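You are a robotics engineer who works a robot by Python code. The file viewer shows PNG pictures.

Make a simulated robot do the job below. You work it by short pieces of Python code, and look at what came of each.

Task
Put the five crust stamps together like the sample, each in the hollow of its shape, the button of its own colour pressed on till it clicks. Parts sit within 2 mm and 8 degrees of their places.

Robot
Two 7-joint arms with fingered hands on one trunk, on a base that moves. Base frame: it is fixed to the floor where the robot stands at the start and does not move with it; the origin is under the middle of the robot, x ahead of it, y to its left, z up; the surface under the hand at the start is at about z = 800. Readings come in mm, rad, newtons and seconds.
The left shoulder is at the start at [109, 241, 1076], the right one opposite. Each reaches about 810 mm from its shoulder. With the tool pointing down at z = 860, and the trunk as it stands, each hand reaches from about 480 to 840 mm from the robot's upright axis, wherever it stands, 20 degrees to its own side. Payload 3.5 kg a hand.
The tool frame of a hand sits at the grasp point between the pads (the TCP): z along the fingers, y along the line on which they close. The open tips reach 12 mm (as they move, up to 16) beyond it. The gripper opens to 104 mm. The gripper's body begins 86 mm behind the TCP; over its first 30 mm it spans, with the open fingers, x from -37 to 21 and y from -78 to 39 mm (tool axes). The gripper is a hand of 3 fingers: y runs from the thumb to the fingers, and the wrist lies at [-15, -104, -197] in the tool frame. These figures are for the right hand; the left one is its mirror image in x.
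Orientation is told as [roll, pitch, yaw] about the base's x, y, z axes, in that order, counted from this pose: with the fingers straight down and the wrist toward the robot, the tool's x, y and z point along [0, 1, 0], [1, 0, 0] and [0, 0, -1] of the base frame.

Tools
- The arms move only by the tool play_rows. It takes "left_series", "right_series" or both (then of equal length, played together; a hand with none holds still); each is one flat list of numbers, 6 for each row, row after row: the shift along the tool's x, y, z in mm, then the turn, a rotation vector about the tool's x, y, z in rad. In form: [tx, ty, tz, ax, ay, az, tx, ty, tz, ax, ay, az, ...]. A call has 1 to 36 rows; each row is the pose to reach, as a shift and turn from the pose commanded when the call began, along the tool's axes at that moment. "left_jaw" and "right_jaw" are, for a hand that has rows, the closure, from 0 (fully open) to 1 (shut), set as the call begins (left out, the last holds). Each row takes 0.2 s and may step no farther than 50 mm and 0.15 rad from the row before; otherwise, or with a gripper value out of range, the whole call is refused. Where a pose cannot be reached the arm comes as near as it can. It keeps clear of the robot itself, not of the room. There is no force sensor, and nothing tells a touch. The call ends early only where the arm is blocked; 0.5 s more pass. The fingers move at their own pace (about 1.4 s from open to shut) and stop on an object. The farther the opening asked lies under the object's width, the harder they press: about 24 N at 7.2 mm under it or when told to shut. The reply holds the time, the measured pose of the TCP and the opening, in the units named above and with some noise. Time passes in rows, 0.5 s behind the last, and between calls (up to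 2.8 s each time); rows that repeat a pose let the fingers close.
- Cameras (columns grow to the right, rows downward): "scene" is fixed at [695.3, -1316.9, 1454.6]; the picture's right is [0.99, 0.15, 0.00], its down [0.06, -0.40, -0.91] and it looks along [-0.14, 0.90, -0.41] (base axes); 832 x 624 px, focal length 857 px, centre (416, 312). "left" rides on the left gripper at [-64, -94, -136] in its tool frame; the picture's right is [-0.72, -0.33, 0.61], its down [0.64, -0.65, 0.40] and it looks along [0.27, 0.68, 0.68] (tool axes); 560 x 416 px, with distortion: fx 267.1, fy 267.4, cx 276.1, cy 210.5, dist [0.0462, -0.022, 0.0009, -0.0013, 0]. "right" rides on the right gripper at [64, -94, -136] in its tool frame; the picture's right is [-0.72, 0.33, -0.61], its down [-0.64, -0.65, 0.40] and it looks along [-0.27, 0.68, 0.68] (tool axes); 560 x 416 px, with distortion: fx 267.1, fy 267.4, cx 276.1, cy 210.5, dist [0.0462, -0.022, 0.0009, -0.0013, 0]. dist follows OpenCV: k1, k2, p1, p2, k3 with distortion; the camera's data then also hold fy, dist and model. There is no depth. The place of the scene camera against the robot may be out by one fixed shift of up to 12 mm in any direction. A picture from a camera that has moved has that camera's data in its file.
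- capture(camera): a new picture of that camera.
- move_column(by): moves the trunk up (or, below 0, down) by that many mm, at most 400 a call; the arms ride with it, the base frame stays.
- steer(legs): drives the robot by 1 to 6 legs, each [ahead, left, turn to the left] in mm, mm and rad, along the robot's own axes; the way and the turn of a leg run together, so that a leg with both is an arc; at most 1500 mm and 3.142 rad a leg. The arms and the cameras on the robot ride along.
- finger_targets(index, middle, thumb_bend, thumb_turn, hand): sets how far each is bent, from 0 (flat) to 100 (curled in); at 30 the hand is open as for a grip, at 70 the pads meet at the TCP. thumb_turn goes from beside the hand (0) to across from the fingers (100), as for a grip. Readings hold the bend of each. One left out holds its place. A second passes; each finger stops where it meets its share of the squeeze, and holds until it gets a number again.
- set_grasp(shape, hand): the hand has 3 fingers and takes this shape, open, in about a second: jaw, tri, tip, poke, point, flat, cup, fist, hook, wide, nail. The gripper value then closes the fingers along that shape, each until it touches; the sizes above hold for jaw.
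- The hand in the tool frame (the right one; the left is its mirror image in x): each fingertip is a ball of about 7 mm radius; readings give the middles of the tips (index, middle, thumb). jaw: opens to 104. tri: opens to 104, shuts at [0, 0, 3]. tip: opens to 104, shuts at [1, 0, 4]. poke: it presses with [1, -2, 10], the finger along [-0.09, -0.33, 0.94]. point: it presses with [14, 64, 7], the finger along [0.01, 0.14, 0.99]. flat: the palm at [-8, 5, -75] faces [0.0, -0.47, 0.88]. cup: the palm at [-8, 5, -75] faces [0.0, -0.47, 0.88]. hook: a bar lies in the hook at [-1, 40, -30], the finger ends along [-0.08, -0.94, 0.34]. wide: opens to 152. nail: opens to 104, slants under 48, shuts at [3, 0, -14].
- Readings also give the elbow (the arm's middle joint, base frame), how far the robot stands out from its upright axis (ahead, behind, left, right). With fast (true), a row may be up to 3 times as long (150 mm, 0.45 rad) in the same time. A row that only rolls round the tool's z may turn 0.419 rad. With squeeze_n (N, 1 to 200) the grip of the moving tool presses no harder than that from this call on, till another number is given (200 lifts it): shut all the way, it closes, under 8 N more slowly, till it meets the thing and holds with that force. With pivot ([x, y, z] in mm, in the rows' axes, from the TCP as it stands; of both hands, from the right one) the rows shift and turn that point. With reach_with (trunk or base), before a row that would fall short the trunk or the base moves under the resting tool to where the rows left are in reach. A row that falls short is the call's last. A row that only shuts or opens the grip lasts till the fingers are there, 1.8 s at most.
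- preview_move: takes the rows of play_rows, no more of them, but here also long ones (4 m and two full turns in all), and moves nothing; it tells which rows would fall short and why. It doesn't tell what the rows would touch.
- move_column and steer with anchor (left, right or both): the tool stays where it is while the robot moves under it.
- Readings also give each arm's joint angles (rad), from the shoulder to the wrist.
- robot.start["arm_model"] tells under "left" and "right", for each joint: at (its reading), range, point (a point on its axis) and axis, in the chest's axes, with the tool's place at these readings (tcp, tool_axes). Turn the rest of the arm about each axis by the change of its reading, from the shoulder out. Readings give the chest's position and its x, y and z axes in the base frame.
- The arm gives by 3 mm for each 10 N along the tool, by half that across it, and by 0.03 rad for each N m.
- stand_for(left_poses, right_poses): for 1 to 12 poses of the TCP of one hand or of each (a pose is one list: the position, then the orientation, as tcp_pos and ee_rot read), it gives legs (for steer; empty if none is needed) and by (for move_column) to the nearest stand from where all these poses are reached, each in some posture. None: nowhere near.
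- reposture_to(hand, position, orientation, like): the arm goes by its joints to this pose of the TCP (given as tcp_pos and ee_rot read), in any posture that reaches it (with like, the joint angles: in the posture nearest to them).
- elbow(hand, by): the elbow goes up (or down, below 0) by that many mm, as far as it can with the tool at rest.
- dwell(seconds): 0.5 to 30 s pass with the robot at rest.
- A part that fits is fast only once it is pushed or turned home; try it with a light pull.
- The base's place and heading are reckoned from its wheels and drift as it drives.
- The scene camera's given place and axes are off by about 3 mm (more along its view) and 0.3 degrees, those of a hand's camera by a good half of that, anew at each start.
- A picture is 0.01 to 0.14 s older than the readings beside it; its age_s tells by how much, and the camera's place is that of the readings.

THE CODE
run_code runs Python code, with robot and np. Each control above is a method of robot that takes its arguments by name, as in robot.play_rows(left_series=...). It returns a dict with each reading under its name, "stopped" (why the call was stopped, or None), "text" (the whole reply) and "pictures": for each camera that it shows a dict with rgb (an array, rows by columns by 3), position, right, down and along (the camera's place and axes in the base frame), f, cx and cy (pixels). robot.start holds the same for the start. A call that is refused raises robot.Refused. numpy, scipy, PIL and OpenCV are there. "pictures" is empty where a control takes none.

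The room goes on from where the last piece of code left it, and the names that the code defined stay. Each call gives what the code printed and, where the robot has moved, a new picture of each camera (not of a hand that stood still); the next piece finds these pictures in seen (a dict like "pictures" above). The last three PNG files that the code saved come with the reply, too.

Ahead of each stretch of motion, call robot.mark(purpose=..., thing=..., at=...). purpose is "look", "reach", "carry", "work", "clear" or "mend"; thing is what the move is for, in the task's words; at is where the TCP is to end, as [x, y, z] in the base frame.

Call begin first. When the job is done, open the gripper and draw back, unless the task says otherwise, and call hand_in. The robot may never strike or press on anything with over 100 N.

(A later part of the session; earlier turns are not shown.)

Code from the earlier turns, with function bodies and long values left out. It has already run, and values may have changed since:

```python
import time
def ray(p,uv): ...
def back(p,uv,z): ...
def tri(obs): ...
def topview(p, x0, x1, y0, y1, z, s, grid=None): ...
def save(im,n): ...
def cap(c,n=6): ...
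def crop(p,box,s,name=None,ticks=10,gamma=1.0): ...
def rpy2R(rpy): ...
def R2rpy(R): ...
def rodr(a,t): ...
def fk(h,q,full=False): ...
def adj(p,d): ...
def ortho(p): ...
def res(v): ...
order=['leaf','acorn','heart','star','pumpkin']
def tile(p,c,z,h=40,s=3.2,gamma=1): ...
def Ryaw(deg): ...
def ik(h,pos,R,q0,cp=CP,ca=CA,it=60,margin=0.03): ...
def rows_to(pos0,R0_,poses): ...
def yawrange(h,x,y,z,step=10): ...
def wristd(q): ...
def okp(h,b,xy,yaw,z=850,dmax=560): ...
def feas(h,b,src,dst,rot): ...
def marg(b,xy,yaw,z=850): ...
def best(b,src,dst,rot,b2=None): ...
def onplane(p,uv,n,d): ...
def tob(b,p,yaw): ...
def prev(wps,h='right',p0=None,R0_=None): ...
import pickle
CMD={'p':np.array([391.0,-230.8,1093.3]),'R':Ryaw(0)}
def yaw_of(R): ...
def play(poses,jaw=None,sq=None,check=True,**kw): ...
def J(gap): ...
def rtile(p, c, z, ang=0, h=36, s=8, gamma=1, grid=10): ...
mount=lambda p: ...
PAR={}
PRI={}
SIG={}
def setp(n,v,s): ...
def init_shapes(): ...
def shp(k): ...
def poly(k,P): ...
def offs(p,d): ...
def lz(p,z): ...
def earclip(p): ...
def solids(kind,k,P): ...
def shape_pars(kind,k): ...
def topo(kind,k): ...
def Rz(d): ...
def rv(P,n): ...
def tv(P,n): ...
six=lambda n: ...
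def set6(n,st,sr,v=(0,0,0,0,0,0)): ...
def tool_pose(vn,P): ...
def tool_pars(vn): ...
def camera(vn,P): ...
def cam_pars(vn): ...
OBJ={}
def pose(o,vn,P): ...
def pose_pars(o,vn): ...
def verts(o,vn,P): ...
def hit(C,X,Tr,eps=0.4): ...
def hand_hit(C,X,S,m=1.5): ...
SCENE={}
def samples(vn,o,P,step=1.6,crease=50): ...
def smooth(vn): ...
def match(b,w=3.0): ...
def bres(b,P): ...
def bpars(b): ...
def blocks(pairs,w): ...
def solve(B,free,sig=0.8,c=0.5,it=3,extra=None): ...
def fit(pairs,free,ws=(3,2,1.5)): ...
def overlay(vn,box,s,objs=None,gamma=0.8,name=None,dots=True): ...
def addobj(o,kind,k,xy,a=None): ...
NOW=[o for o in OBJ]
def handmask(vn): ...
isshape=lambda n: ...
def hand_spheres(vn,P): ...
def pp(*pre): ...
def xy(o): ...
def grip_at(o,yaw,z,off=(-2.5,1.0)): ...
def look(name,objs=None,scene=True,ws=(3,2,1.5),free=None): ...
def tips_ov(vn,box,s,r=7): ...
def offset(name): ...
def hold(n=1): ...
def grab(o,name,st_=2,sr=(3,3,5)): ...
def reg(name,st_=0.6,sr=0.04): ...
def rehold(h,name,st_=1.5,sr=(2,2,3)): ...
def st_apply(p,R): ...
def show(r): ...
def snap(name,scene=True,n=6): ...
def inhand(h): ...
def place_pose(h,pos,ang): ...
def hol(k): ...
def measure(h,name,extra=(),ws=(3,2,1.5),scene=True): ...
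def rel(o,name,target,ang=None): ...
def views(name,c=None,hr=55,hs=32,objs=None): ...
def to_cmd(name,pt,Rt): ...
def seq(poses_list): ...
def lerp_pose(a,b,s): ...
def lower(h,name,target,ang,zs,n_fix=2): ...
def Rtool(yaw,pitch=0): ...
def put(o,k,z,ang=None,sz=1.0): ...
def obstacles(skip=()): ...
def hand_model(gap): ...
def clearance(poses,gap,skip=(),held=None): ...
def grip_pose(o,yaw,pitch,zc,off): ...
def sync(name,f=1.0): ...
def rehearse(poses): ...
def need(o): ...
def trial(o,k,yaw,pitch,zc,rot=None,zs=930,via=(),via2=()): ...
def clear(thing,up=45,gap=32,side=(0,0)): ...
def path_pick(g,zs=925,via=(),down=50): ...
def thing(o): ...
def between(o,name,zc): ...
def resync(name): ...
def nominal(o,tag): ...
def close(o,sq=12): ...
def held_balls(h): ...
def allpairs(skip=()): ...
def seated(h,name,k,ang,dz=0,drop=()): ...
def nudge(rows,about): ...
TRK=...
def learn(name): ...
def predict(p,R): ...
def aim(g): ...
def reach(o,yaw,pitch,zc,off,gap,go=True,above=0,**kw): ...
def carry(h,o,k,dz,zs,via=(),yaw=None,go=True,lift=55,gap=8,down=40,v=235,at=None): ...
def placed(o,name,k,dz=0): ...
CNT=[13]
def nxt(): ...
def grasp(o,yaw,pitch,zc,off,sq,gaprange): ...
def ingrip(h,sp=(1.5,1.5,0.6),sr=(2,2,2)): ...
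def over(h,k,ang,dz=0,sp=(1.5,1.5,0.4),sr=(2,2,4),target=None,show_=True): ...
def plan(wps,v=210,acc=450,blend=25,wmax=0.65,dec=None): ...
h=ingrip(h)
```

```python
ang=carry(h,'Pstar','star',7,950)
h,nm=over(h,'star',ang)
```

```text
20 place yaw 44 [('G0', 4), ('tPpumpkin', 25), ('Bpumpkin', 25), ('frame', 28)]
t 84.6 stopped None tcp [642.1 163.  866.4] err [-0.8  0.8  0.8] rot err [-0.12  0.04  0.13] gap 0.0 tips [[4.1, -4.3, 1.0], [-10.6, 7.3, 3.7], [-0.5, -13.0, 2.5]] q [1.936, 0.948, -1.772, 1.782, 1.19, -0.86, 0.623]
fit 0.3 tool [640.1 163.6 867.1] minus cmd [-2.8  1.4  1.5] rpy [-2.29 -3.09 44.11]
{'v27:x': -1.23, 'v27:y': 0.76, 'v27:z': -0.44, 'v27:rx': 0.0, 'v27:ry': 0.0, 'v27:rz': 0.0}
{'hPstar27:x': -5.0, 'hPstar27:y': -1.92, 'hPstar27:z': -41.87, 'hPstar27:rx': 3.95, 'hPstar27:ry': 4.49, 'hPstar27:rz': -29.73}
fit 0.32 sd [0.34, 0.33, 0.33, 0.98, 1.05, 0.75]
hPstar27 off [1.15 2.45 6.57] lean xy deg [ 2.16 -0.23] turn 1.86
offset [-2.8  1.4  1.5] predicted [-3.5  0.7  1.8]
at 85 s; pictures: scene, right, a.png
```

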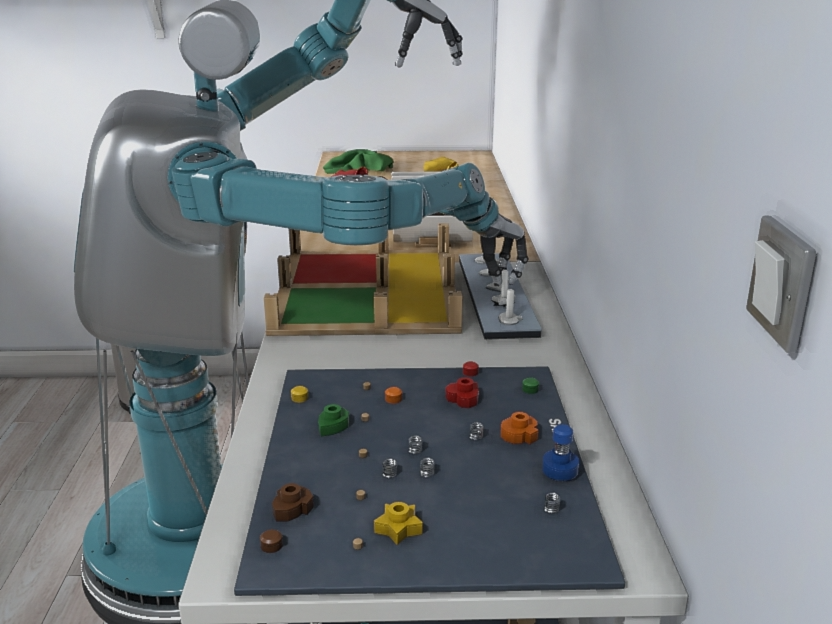

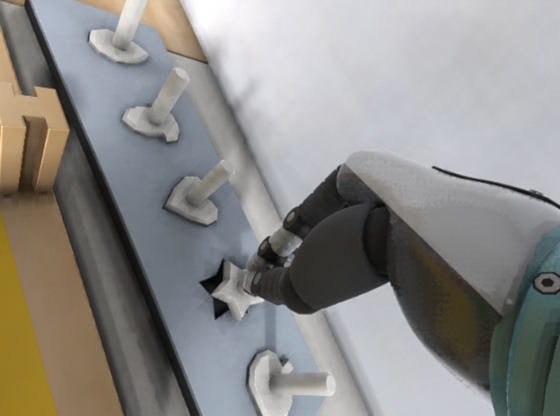

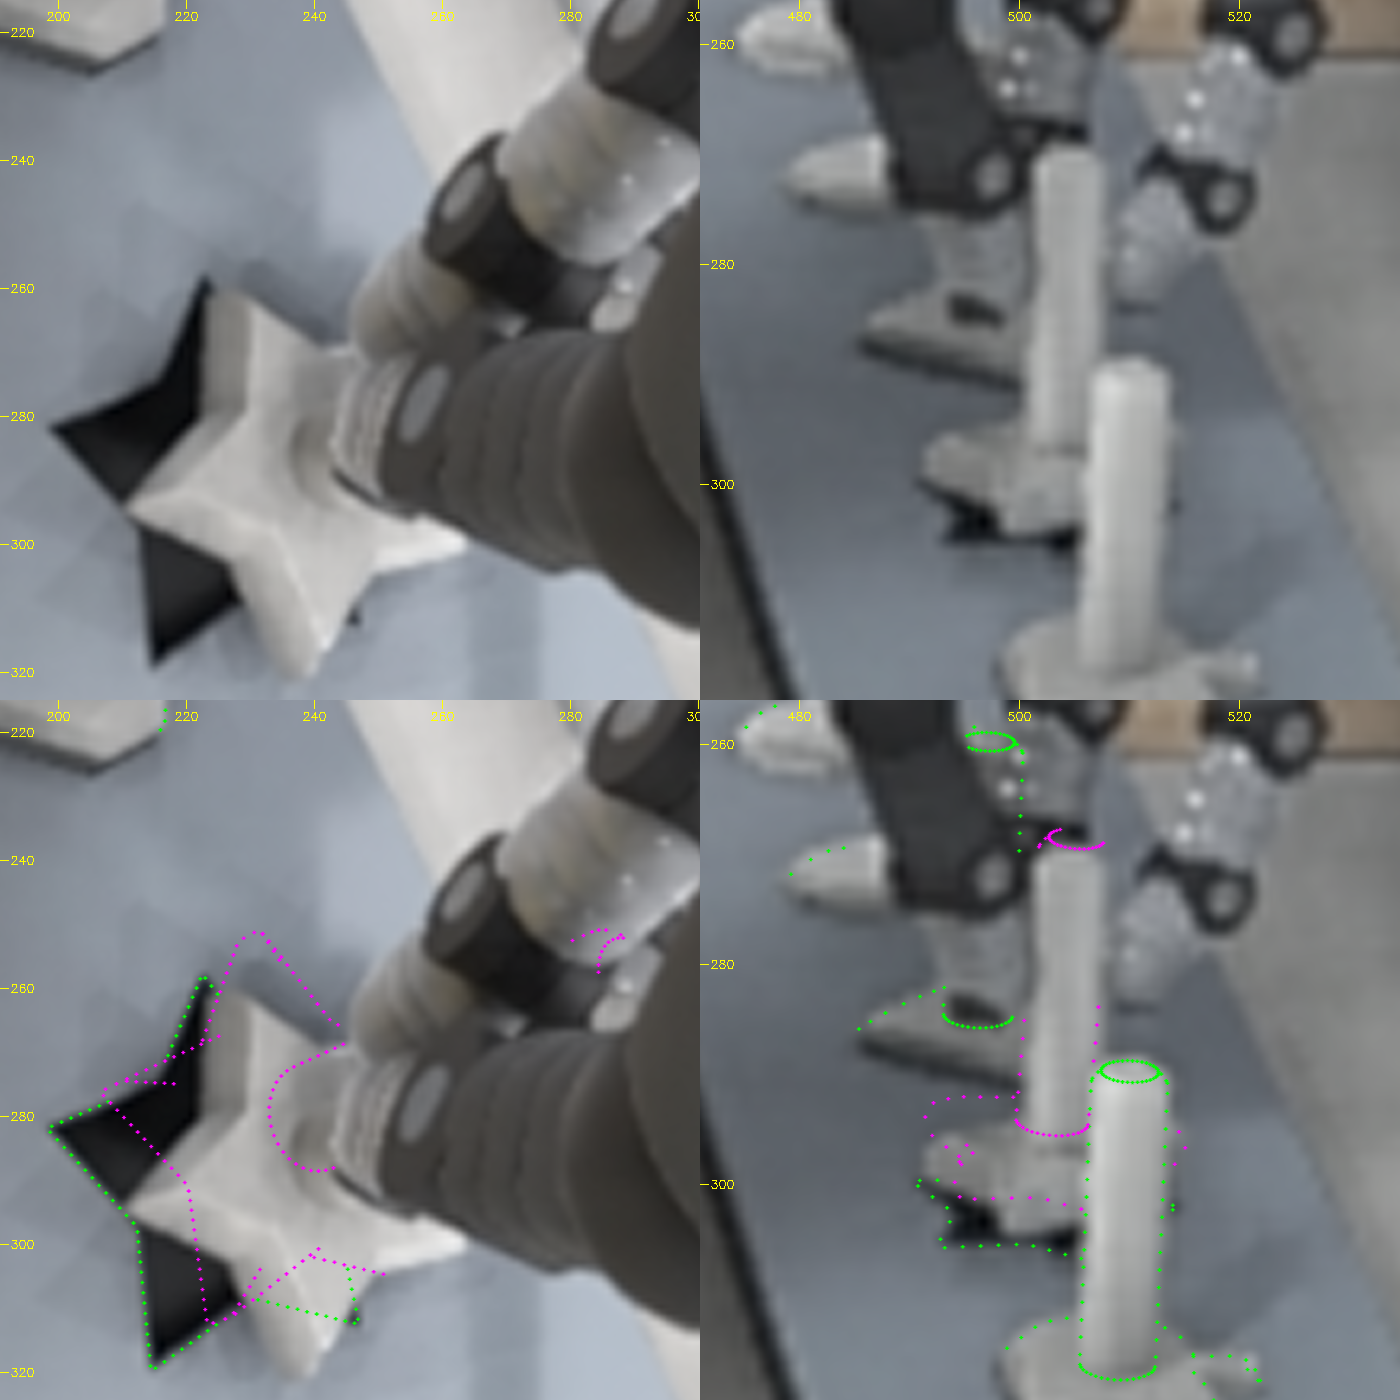

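```python
cam=camera('R27',PAR)
P5=np.array([(226,259.5),(210.5,294.5),(238.5,321),(264,299.5)]);X=back(cam,P5,PAR['ztray']+6.5+3.5);print(X.round(1)-hol('star'))
for n,v in zip(six(h+':'),(-7,-8,-42,2,4,-6)): setp(n,v,{'x':4,'y':4,'z':1.0}.get(n.split(':')[1],10))
pairs=[('R27',h),('S27',h)]
print(fit(pairs,lambda n:n.startswith(h+':'),(5,4,3,2,1.5))[0]);measure(h,'27',ws=(2,1.5));rel(h,'27',hol('star'),ang);views('27')
t_,R_=inhand(h);print('stem at tip height',t_+R_@[0,0,38.5])
```

```text
[[ -1.97938563  20.18121862   9.99203109]
 [-20.97938563  -1.71878138   9.99203109]
 [ -4.07938563 -23.91878138   9.99203109]
 [ 23.62061437 -15.81878138   9.99203109]]
0.37
{'hPstar27:x': -6.81, 'hPstar27:y': -7.29, 'hPstar27:z': -43.1, 'hPstar27:rx': 0.29, 'hPstar27:ry': 3.38, 'hPstar27:rz': -11.5}
fit 0.3 sd [0.26, 0.22, 0.37, 0.75, 0.72, 0.52]
hPstar27 off [ 3.65 -2.65  5.45] lean xy deg [-1.18  1.63] turn 20.01
stem at tip height [-7.48107867 -4.53927004  4.66739831]
at 85 s; pictures: a.png
```

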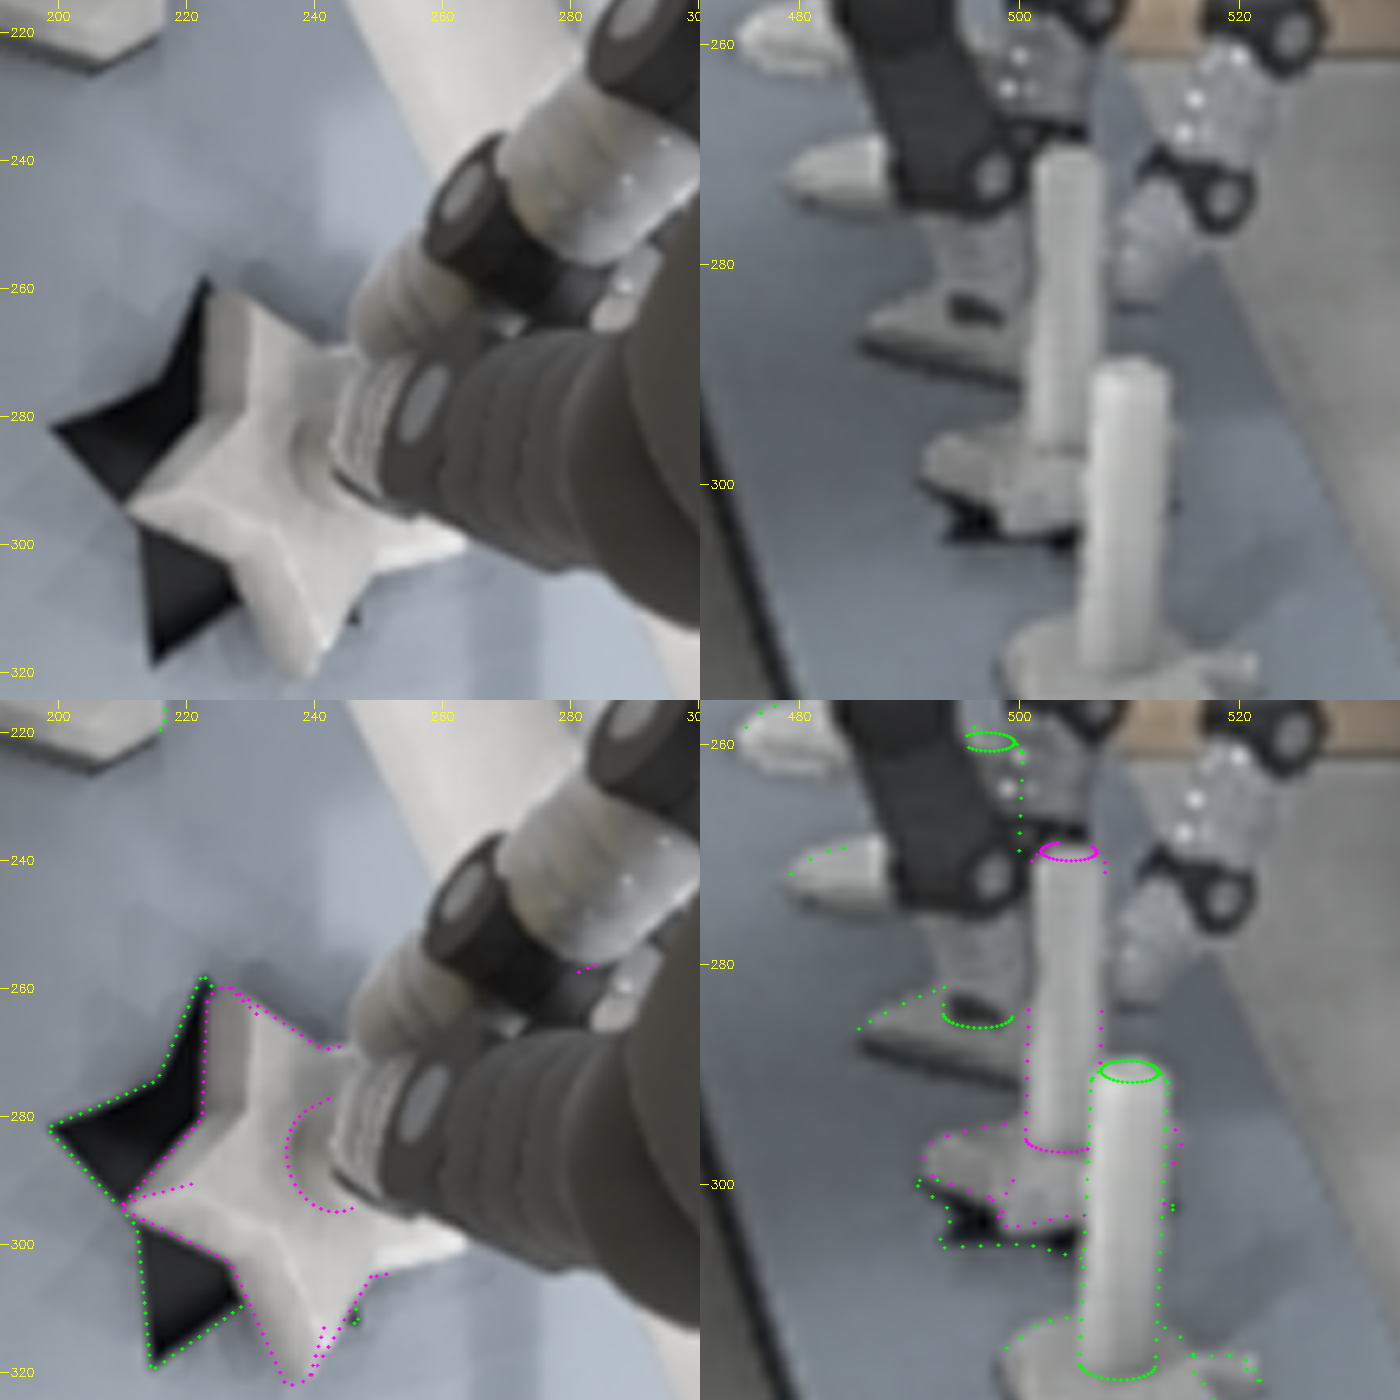

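```python
robot.mark(purpose='mend',thing='star plunger',at=(hol('star')+[0,0,39]).round(1).tolist())
r=play(lower(h,'27',hol('star'),ang,[4.5,3.5,2.2],n_fix=3),sq=4)
name=nxt();look(name,objs=[o for o in NOW if o!='Hstar']);h=rehold(h,name,(3,3,0.8),(3,3,10))
print(fit([('R'+name,h),('S'+name,h)],lambda n:n.startswith(h+':'),(5,4,3))[0]);measure(h,name,ws=(2,1.5));rel(h,name,hol('star'),ang);views(name);nm=name;print(offset(name)[0])
```

```text
t 85.6 stopped None tcp [642.  165.2 863.7] err [-1.1  1.3  1.1] rot err [ 0.09 -0.01 -0.43] gap 0.0 tips [[4.1, -4.3, 1.0], [-10.6, 7.3, 3.7], [-0.5, -13.0, 2.5]] q [1.906, 0.894, -1.742, 1.843, 0.96, -1.079, 1.131]
fit 0.33 tool [640.1 165.8 864.4] minus cmd [-3.   1.9  1.8] rpy [-2.000e-02 -3.430e+00  2.367e+01]
{'v28:x': 0.75, 'v28:y': 0.35, 'v28:z': -1.03, 'v28:rx': -0.02, 'v28:ry': -0.01, 'v28:rz': -0.03}
0.39
{'hPstar28:x': -6.78, 'hPstar28:y': -7.27, 'hPstar28:z': -43.37, 'hPstar28:rx': 1.85, 'hPstar28:ry': 2.56, 'hPstar28:rz': -10.76}
fit 0.33 sd [0.21, 0.24, 0.31, 1.06, 0.76, 0.6]
hPstar28 off [-0.27  0.82  2.24] lean xy deg [-0.06 -2.01] turn 0.48
[-3.0159092   1.95450875  1.81041274]
at 86 s; pictures: scene, right, a.png
```

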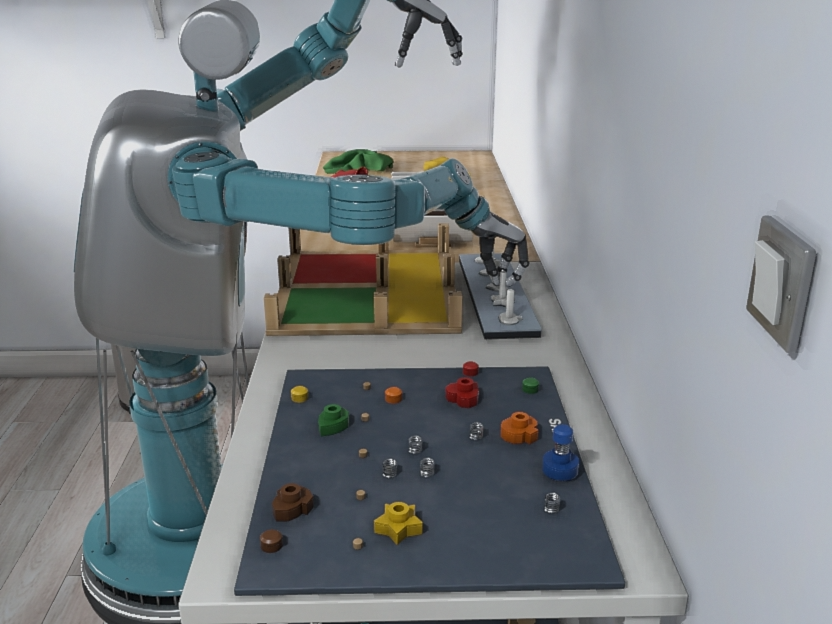

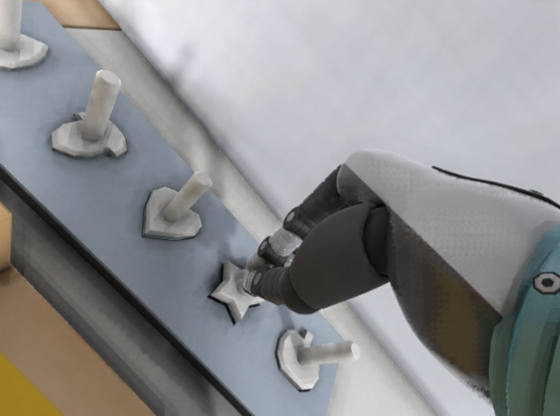

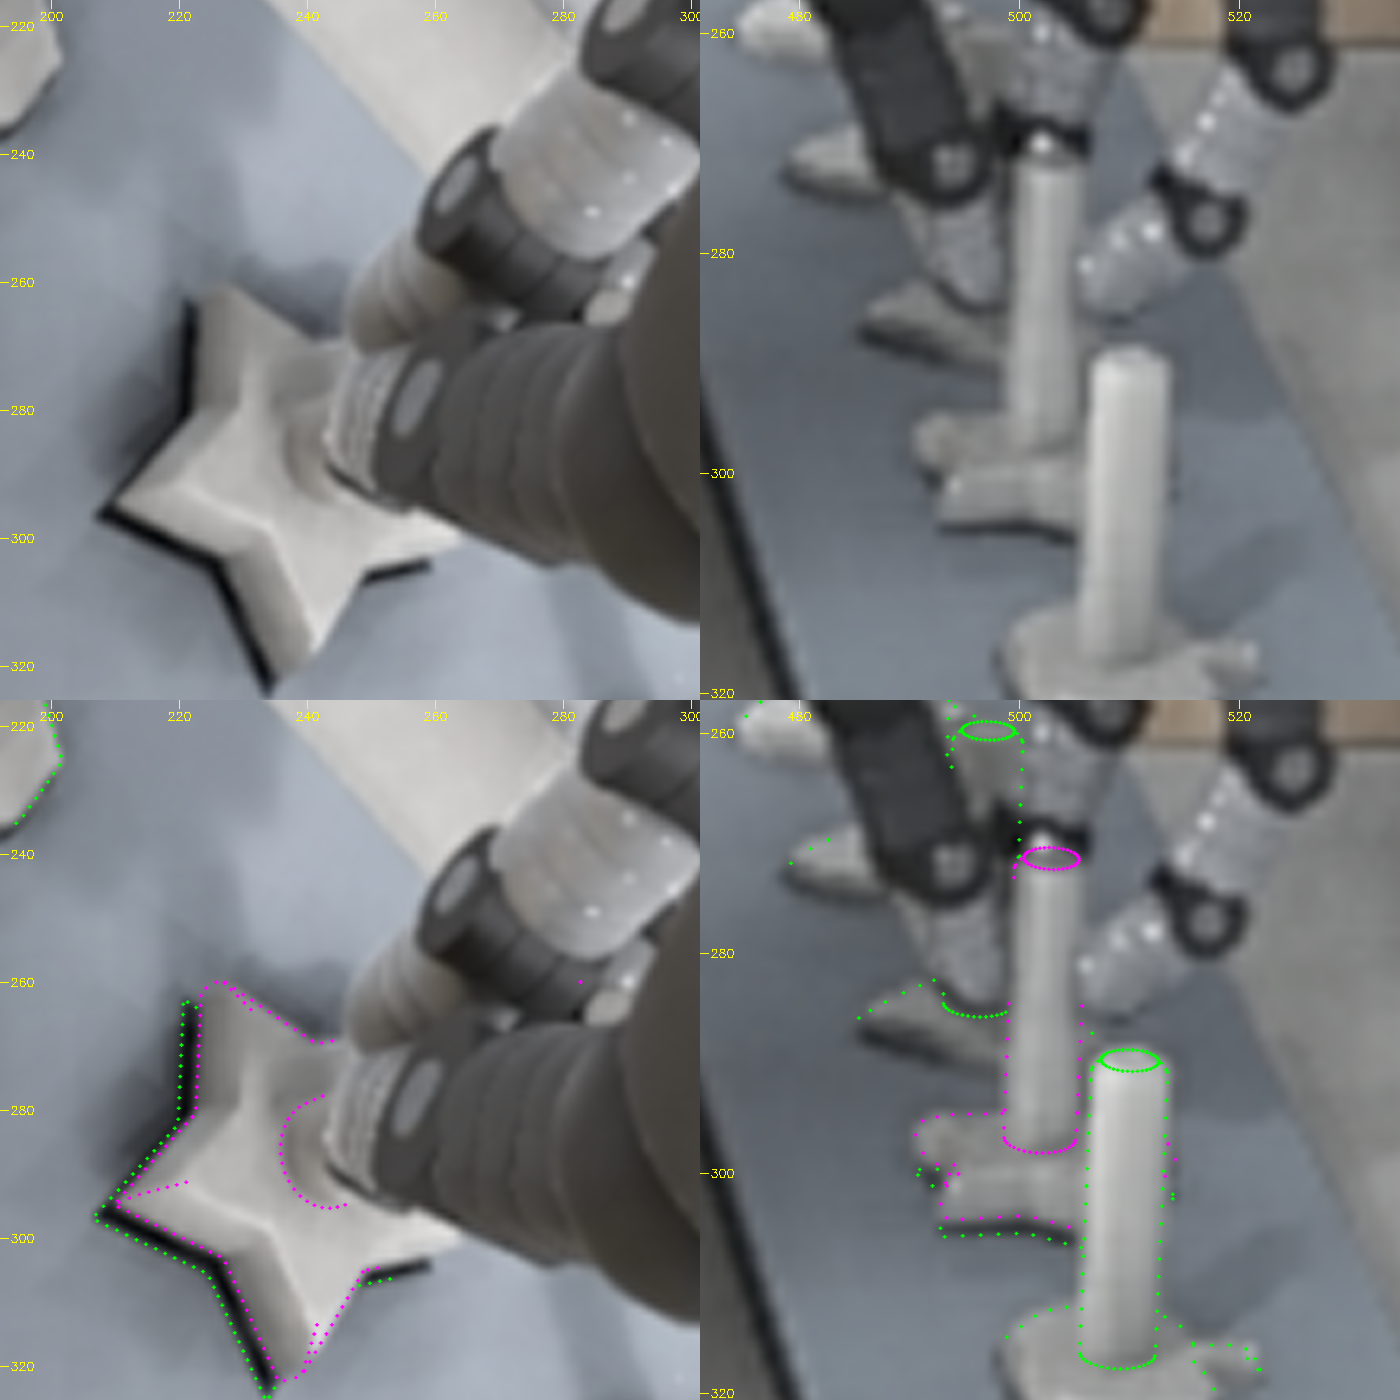

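```python
PAR[h+':rx']=1.0;PAR[h+':ry']=3.0
robot.mark(purpose='carry',thing='star plunger',at=(hol('star')+[0,0,39]).round(1).tolist())
r=play(lower(h,nm,hol('star'),ang,[1.8,0.8,-0.7,-2.2,-3.6,-4.5],n_fix=2))
h=seated(h,nxt(),'star',ang);print(offset(str(CNT[0]))[0])
```

```text
t 87.1 stopped None tcp [641.4 164.4 857.1] err [-2.1  0.5  1.4] rot err [ 0.3  -0.19  0.22] gap 0.0 tips [[4.1, -4.3, 1.0], [-10.6, 7.3, 3.7], [-0.5, -13.0, 2.5]] q [1.895, 0.883, -1.749, 1.833, 0.946, -1.08, 1.131]
fit 0.29 tool [641.5 165.6 858. ] minus cmd [-2.   1.8  2.3] rpy [-1.03 -3.24 23.63]
{'v29:x': 0.07, 'v29:y': 0.83, 'v29:z': 0.63, 'v29:rx': -0.01, 'v29:ry': -0.0, 'v29:rz': 0.02}
{'hPstar29:x': -7.19, 'hPstar29:y': -7.67, 'hPstar29:z': -43.44, 'hPstar29:rx': 0.23, 'hPstar29:ry': 4.28, 'hPstar29:rz': -12.18}
fit 0.3 sd [0.31, 0.33, 0.41, 0.91, 0.8, 0.82]
hPstar29 off [ 1.09 -0.62 -4.14] lean xy deg [0.63 1.15] turn -1.11
[-1.95088532  1.8274472   2.28273722]
at 87 s; pictures: scene, right, a.png
```

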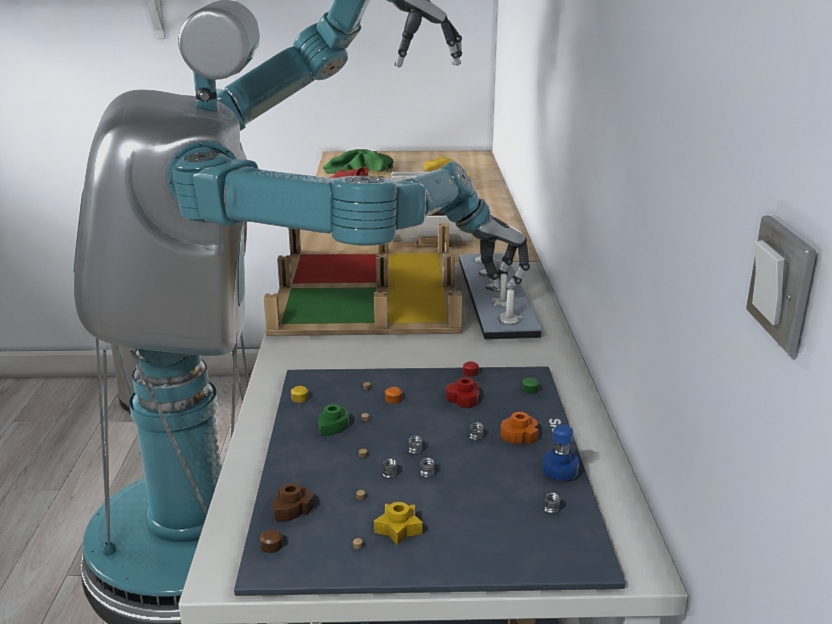

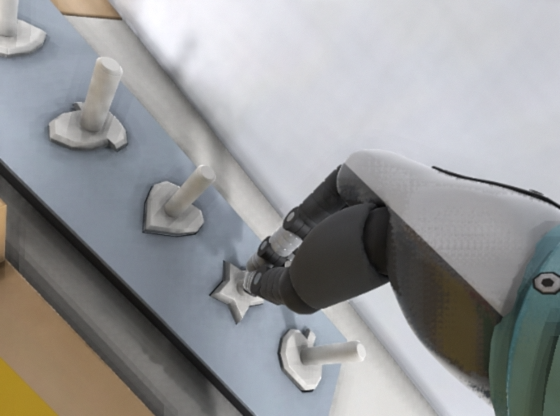

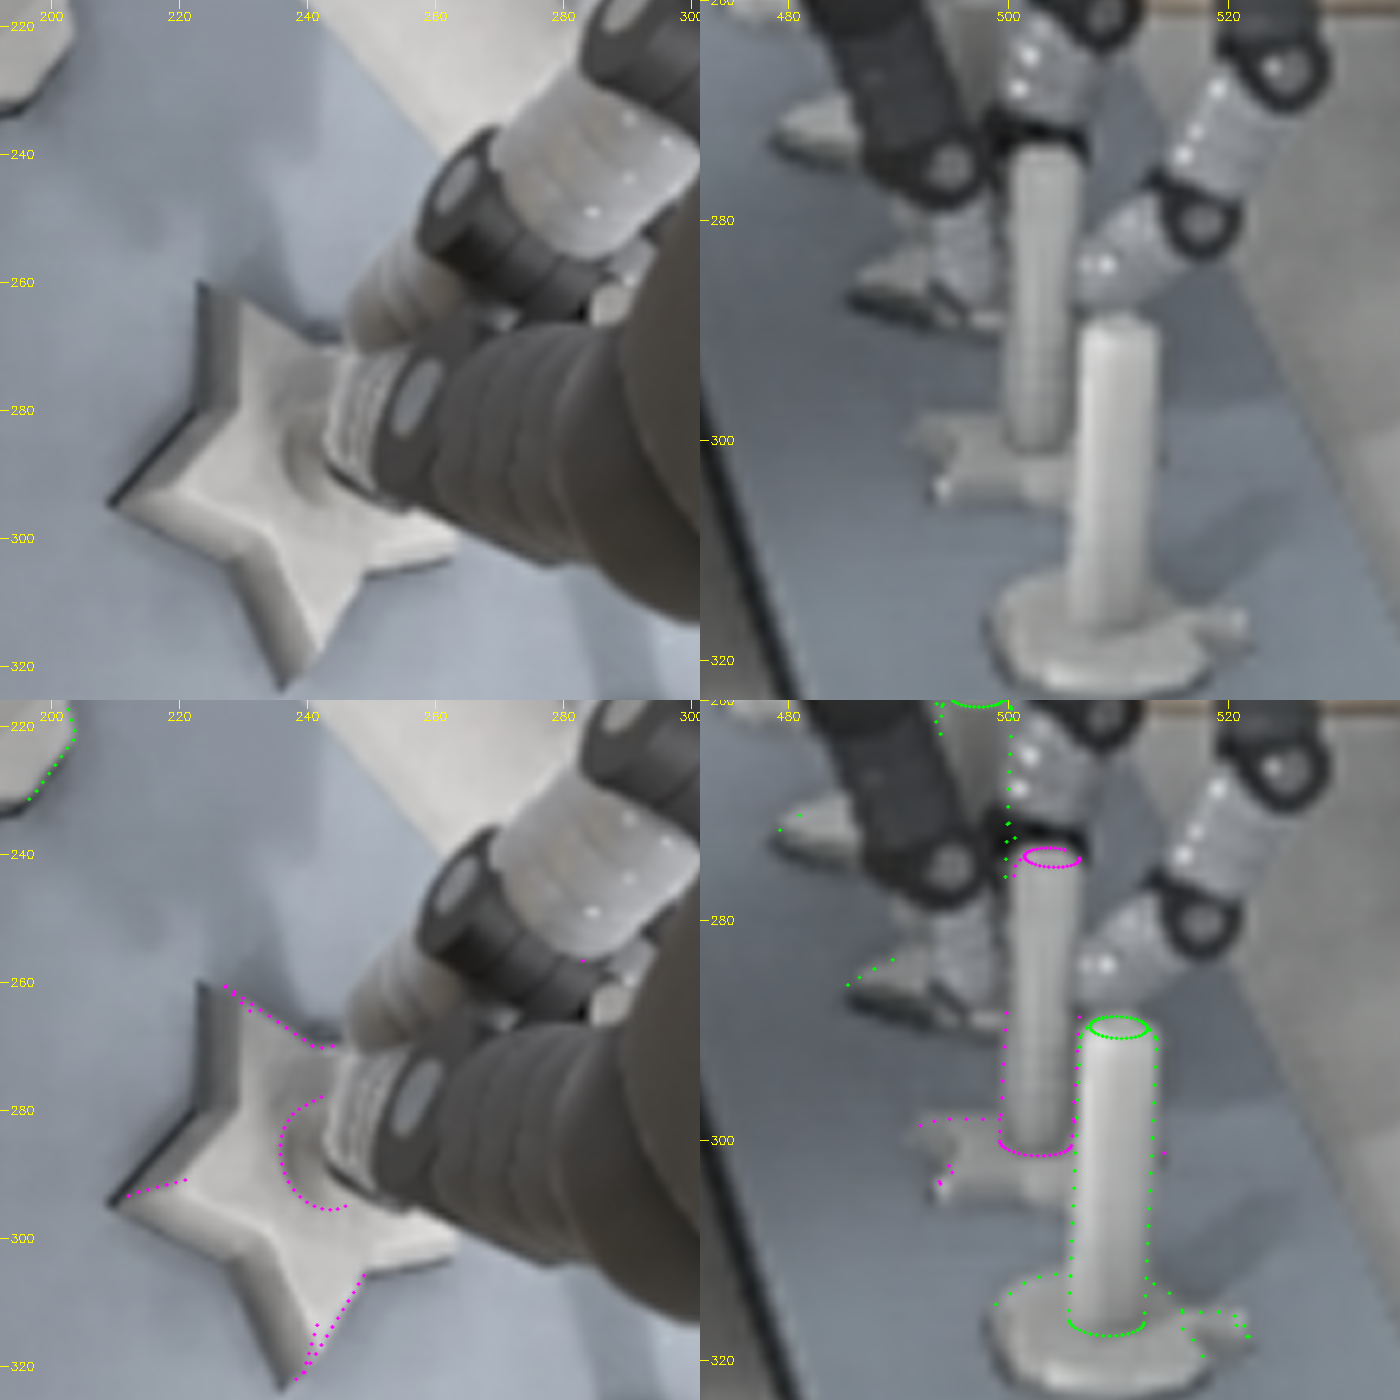

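```python
put('Pstar','star',-4)
r=clear('star plunger',up=48,gap=42)
placed('tPstar',nxt(),'star')
```

```text
t 89.8 stopped None tcp [641.4 165.1 904.9] err [-2.1  1.2  1.2] rot err [ 0.23 -0.04  0.28] gap 41.9 tips [[6.3, 28.7, 4.0], [-11.1, 28.3, 3.0], [-0.3, -29.2, 2.9]] q [1.974, 0.883, -1.712, 1.829, 1.049, -1.145, 1.072]
fit 0.34 tool [641.1 165.9 905. ] minus cmd [-2.4  2.1  1.3] rpy [-0.98 -3.13 23.66]
{'v30:x': -0.14, 'v30:y': 1.08, 'v30:z': 0.87, 'v30:rx': 0.02, 'v30:ry': -0.0, 'v30:rz': -0.03}
{'tPstar:x': 640.17, 'tPstar:y': 155.99, 'tPstar:z': 814.5, 'tPstar:rx': -0.11, 'tPstar:ry': 0.22, 'tPstar:rz': 11.82}
fit 0.32 sd [0.23, 0.17, 0.33, 0.3, 0.3, 0.54]
tPstar off [ 0.69 -0.63 -4.  ] lean xy deg [0.22 0.11] turn -0.67
offset [-2.4  2.1  1.3] predicted [-3.   0.7  1.6]
at 90 s; pictures: scene, right, a.png
```

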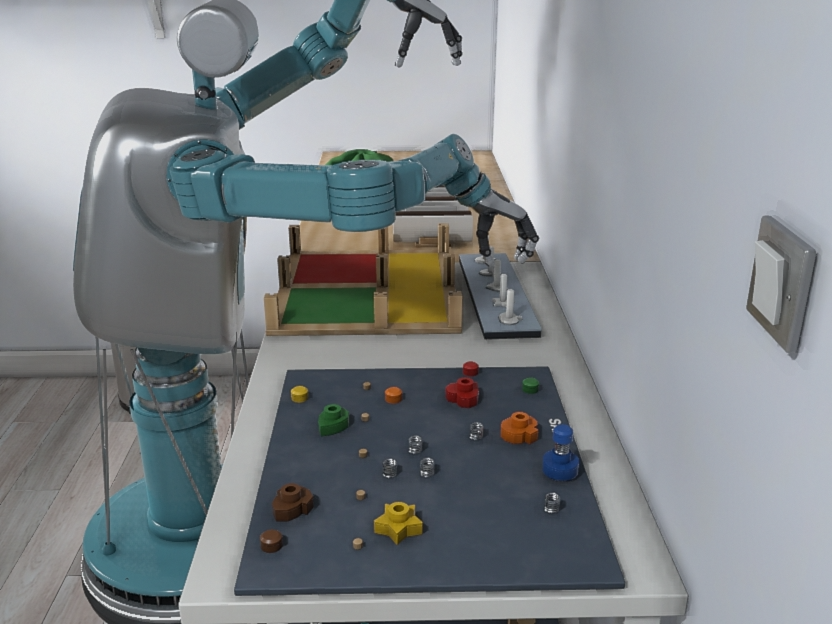

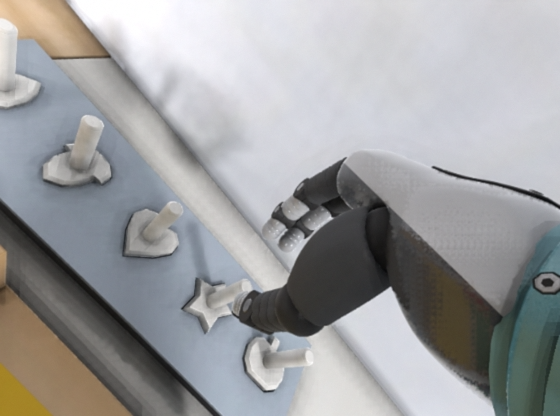

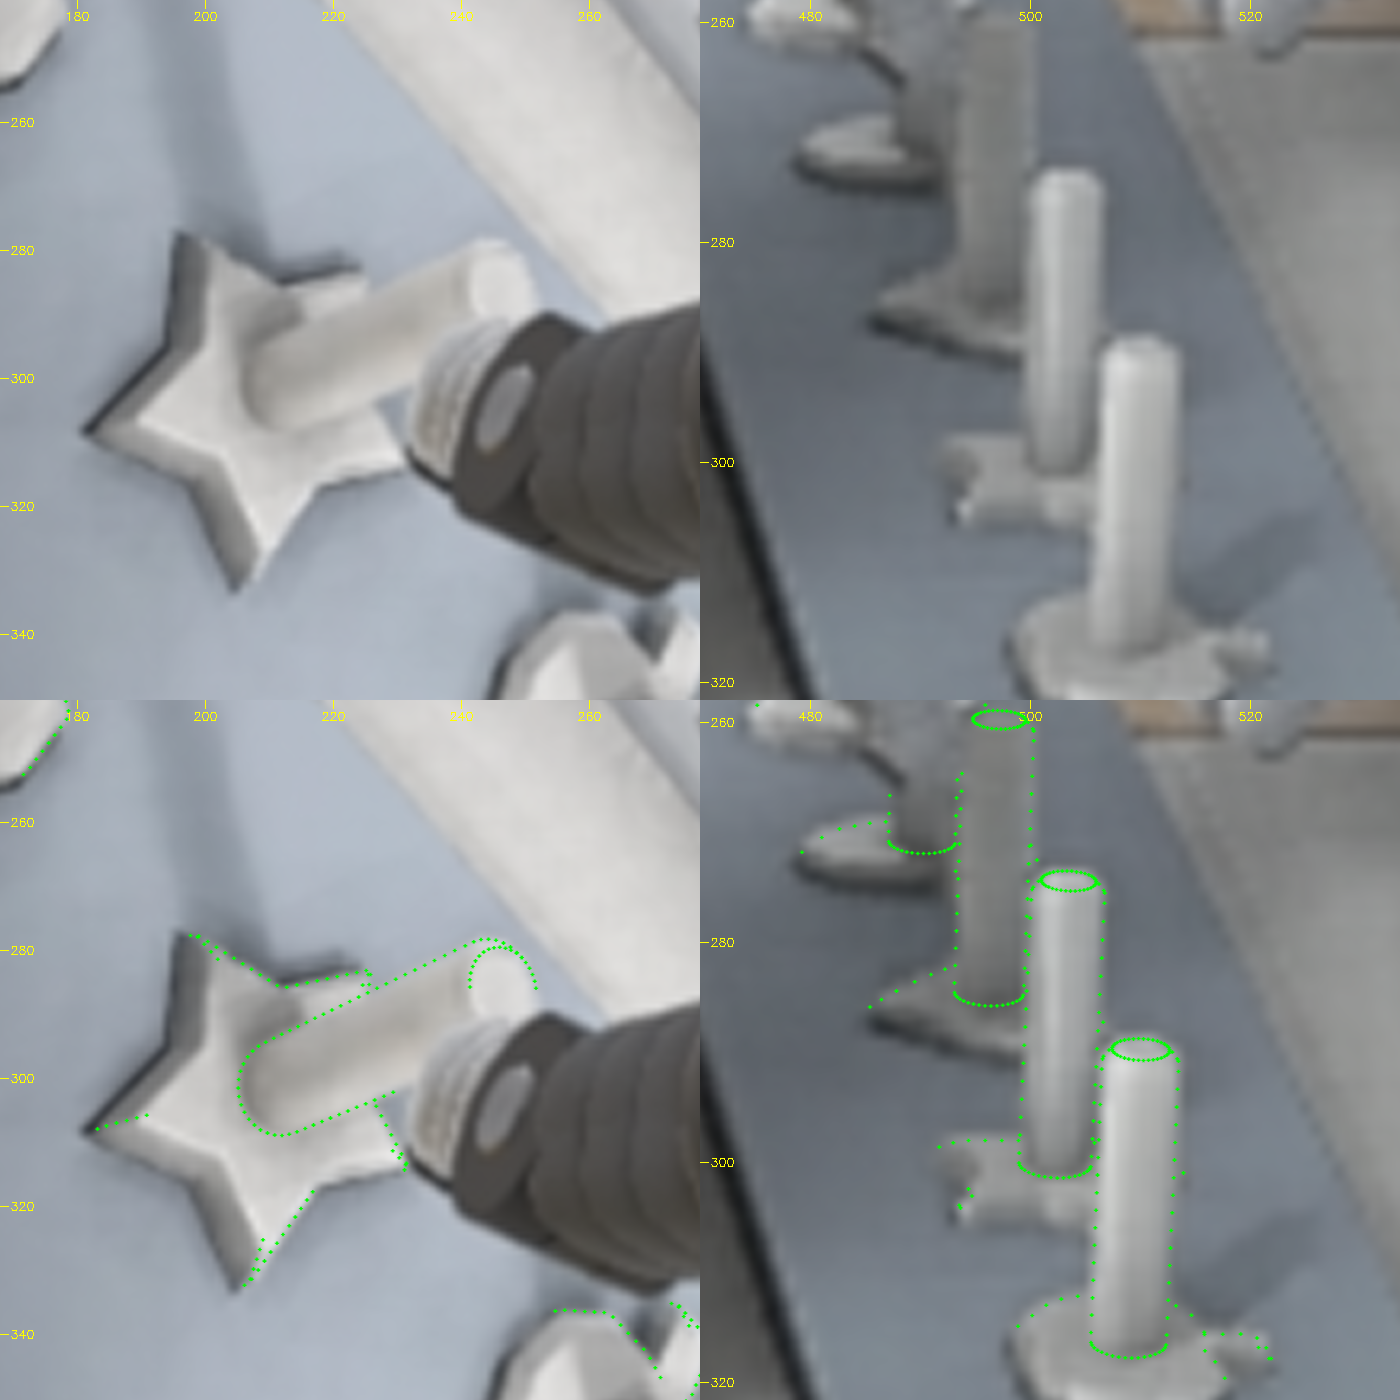

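```python
for k in order:
    n='tP'+k+':';SIG[n+'rx']=SIG[n+'ry']=0.15;PRI[n+'z']=PAR['ztray']-4;SIG[n+'z']=0.5
def allpairs():
    return [(v,o) for v in SCENE for o in SCENE[v] if OBJ[o][2]!='held' and (v[0]!='S' or v=='S0' or (o[0]=='t' and v in ('S20','S25','S30')))]
t=time.time();print(fit(allpairs(),lambda n:True,ws=(2,1.5))[0],time.time()-t);pp('mt','sc','st1','z','tray','tP');pp('p.','c.','s.','b.');pp('C','B','S')
pickle.dump((PAR,PRI,SIG,OBJ,SCENE,TRK,CMD),open('state.pkl','wb'))
def trial(o,k,yaw,pitch,zc,rot=None,zs=930,via=(),via2=(),top=75):
    g=grip_pose(o,yaw,pitch,zc,(-1.3,-1.0));rot=need(o) if rot is None else rot;R2=Rtool(yaw+rot,pitch);H_=hol(k)
    ps=[(np.r_[CMD['p'][:2],zs],CMD['R'])]+list(via)+[(np.r_[g[0][:2],zs],g[1]),g,(np.r_[g[0][:2],zs],g[1])]+list(via2)+[(H_+[0,0,zc+top+20],R2),(H_+[0,0,zc],R2)]
    return rehearse(ps)[:130]
vv=lambda y:[((610,-130,925),Rtool(y,-2))]
for y in (-85,-70,-55,-40): print('leaf',y,round(y+need('Cleaf')),trial('Cleaf','leaf',y,-2,24.6,via=vv(y/2),via2=vv(y+40)))
for y in (10,20,30): print('acorn',y,round(y+need('Cacorn')),trial('Cacorn','acorn',y,-2,24.6,via=vv(15),via2=vv(0)))
for y in (-100,-85,-70): print('heart',y,round(y+need('Cheart')),trial('Cheart','heart',y,-2,24.6))
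```

```text
0.24 28.807689905166626
{'zmat': 810.74, 'ztray': 818.43, 'tray:x': 623.41, 'tray:y': 228.87, 'tray:a': 12.48, 'tray:pitch': 74.0, 'mt:x': 1.23, 'mt:y': -0.88, 'mt:z': -1.44, 'mt:rx': 0.1, 'mt:ry': -0.09, 'mt:rz': 0.11, 'sc:x': 3.76, 'sc:y': 8.79, 'sc:z': -2.26, 'sc:rx': -0.08, 'sc:ry': 0.02, 'sc:rz': -0.23, 'st1:x': -0.27, 'st1:y': -0.82, 'st1:z': 0.09, 'st1:rx': -0.02, 'st1:ry': 0.0, 'st1:rz': -0.23, 'tPpumpkin:x': 656.0, 'tPpumpkin:y': 84.62, 'tPpumpkin:z': 814.55, 'tPpumpkin:rx': 0.01, 'tPpumpkin:ry': -0.1, 'tPpumpkin:rz': 12.36, 'tPleaf:x': 591.78, 'tPleaf:y': 372.7, 'tPleaf:z': 814.64, 'tPleaf:rx': 0.07, 'tPleaf:ry': -0.11, 'tPleaf:rz': 11.02, 'tPacorn:x': 607.09, 'tPacorn:y': 301.2, 'tPacorn:z': 814.53, 'tPacorn:rx': -0.02, 'tPacorn:ry': 0.1, 'tPacorn:rz': 11.58, 'tPheart:x': 624.21, 'tPheart:y': 229.39, 'tPheart:z': 814.8, 'tPheart:rx': 0.03, 'tPheart:ry': -0.01, 'tPheart:rz': 12.53, 'tPstar:x': 640.09, 'tPstar:y': 156.01, 'tPstar:z': 814.43, 'tPstar:rx': -0.01, 'tPstar:ry': 0.03, 'tPstar:rz': 11.9}
{'p.c': 0.74, 'p.cb': 1.7, 'p.z1': 1.6, 'p.z2': 6.6, 'p.ct': 2.9, 'p.h': 9.21, 'p.r': 6.05, 'p.H': 59.99, 'p.cz': 1.64, 'p.cs': 1.5, 'c.w': 3.25, 'c.hb': 16.76, 'c.r': 12.05, 'c.H': 28.76, 'c.ri': 6.35, 's.r': 8.94, 's.H': 17.26, 'b.r': 12.5, 'b.H': 14.65, 'b.cz': 1.7, 'b.c': 1.95}
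{'Cleaf:x': 428.19, 'Cleaf:y': -298.58, 'Cleaf:a': -110.52, 'Bleaf:x': 700.21, 'Bleaf:y': -151.6, 'Cacorn:x': 423.17, 'Cacorn:y': -490.16, 'Cacorn:a': 65.86, 'Bacorn:x': 419.48, 'Bacorn:y': -559.26, 'Cheart:x': 604.26, 'Cheart:y': -192.76, 'Cheart:a': -125.26, 'Bheart:x': 605.28, 'Bheart:y': -110.45, 'Cstar:x': 557.55, 'Cstar:y': -507.66, 'Cstar:a': -12.48, 'Bstar:x': 360.22, 'Bstar:y': -228.63, 'Cpumpkin:x': 688.55, 'Cpumpkin:y': -281.36, 'Cpumpkin:a': -40.25, 'Bpumpkin:x': 499.5, 'Bpumpkin:y': -211.08, 'S0:x': 630.1, 'S0:y': -295.39, 'S1:x': 552.19, 'S1:y': -341.7, 'S2:x': 527.51, 'S2:y': -401.17, 'S3:x': 574.97, 'S3:y': -392.1, 'S4:x': 734.33, 'S4:y': -443.83}
leaf -85 38 every row is in reach
leaf -70 53 every row is in reach
leaf -55 68 every row is in reach
leaf -40 83 every row is in reach
acorn 10 -43 every row is in reach
acorn 20 -33 every row is in reach
acorn 30 -23 every row is in reach
heart -100 38 every row is in reach
heart -85 53 every row is in reach
heart -70 68 every row is in reach
at 90 s; pictures: scene
```

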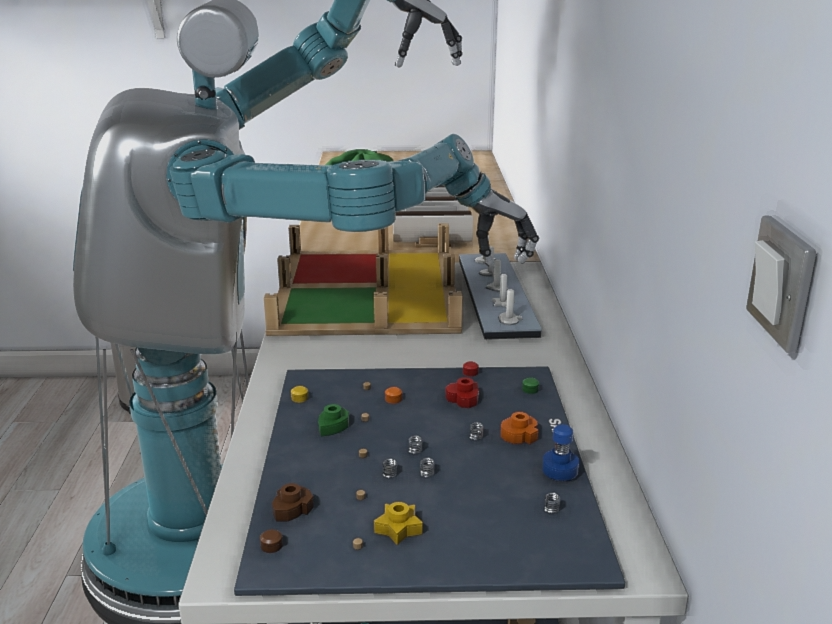

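```python
def reach(o,yaw,pitch,zc,off,gap,go=True,above=0,down=None,**kw):
    g=grip_pose(o,yaw,pitch,zc,off);gt=(g[0]+[0,0,above],g[1]);d=predict(*gt);ps=path_pick(aim(gt),down=down or max(50-above,25),**kw)
    c=clearance([(p+predict(p,R),R) for p,R in ps],gap);print(len(ps),c)
    if not go: print(rehearse(ps));return
    assert c[0][1]>=3
    robot.mark(purpose='reach',thing=thing(o),at=g[0].round(1).tolist());return play(ps,jaw=J(gap))
r=reach('Cleaf',-60,-2,24.8,(-1.3,-1.0),42,above=20,zs=915,via=[((590,-120,910),Rtool(-25,-2))])
```

```text
20 [('Cleaf', 15), ('frame', 23), ('tPstar', 24), ('tPpumpkin', 31)]
t 94.1 stopped None tcp [ 428.8 -297.6  858.7] err [-2.4  0.2 -0.4] rot err [-0.03  0.    0.01] gap 41.9 tips [[6.3, 28.7, 4.0], [-11.1, 28.3, 3.0], [-0.3, -29.2, 2.9]] q [1.836, 2.258, -1.688, 2.44, 0.806, -1.564, 1.656]
at 94 s; pictures: scene, right
```

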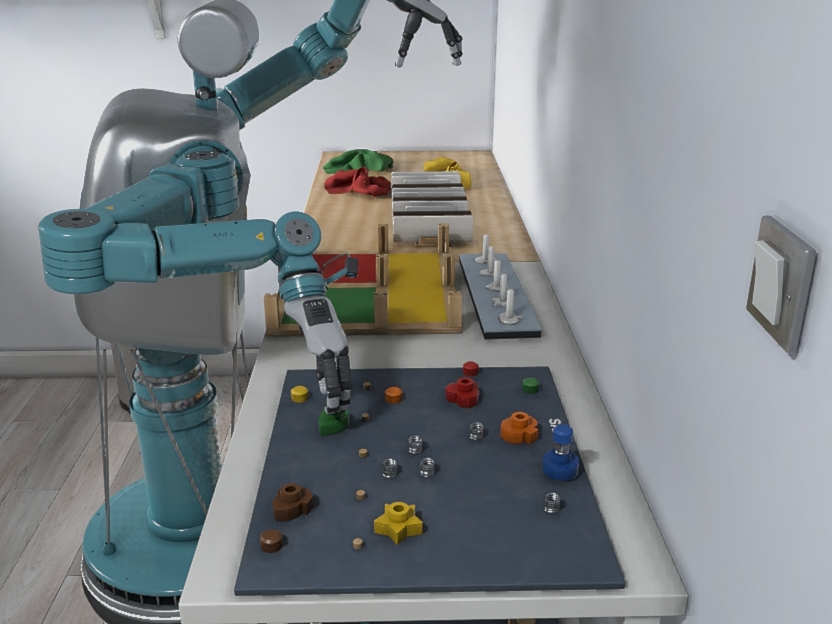

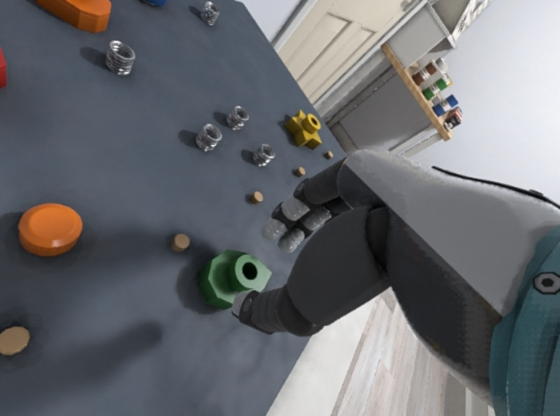

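```python
h=grasp('Cleaf',-60,-2,24.8,(-1.3,-1.0),8,(14,27))
h=ingrip(h);learn(str(CNT[0]))
```

```text
fit 0.32 tool [ 428.8 -298.9  859. ] minus cmd [-2.4 -1.  -0. ] rpy [ -0.17  -2.13 -59.96]
{'v31:x': 0.02, 'v31:y': 0.25, 'v31:z': 0.61, 'v31:rx': 0.07, 'v31:ry': -0.01, 'v31:rz': -0.02}
offset [-2.4 -1.  -0. ] predicted [-1.4 -0.9 -0.2]
moved [0. 0.]
{'Cleaf:x': 428.19, 'Cleaf:y': -298.58, 'Cleaf:a': -110.53}
t 95.2 stopped None tcp [ 429.4 -297.7  838.8] err [-2.8 -0.1 -0.1] rot err [ 0.02  0.03 -0.16] gap 41.9 tips [[6.3, 28.7, 4.0], [-11.1, 28.3, 3.0], [-0.3, -29.2, 2.9]] q [1.822, 2.246, -1.765, 2.428, 0.744, -1.517, 1.703]
t 96.6 stopped None tcp [ 430.  -297.1  838.3] err [-2.2  0.5 -0.6] rot err [-0.08 -0.03  0.01] gap 17.6 tips [[6.2, 14.2, 3.9], [-10.2, 11.6, 5.3], [-0.8, -22.9, 2.9]] q [1.822, 2.248, -1.763, 2.429, 0.744, -1.517, 1.703]
fit 0.34 tool [ 428.7 -298.9  840. ] minus cmd [-3.4 -1.2  1.1] rpy [ -0.11  -2.15 -60.04]
{'v32:x': 0.58, 'v32:y': 0.13, 'v32:z': -0.63, 'v32:rx': 0.05, 'v32:ry': 0.01, 'v32:rz': -0.02}
{'hCleaf32:x': -1.37, 'hCleaf32:y': -2.49, 'hCleaf32:z': -27.69, 'hCleaf32:rx': -1.04, 'hCleaf32:ry': 2.77, 'hCleaf32:rz': -50.27}
fit 0.34 sd [0.55, 0.31, 0.38, 0.77, 0.95, 1.32]
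offset [-3.4 -1.2  1.1] predicted [-1.9 -1.  -0.1]
at 97 s; pictures: scene, right, a.png
```

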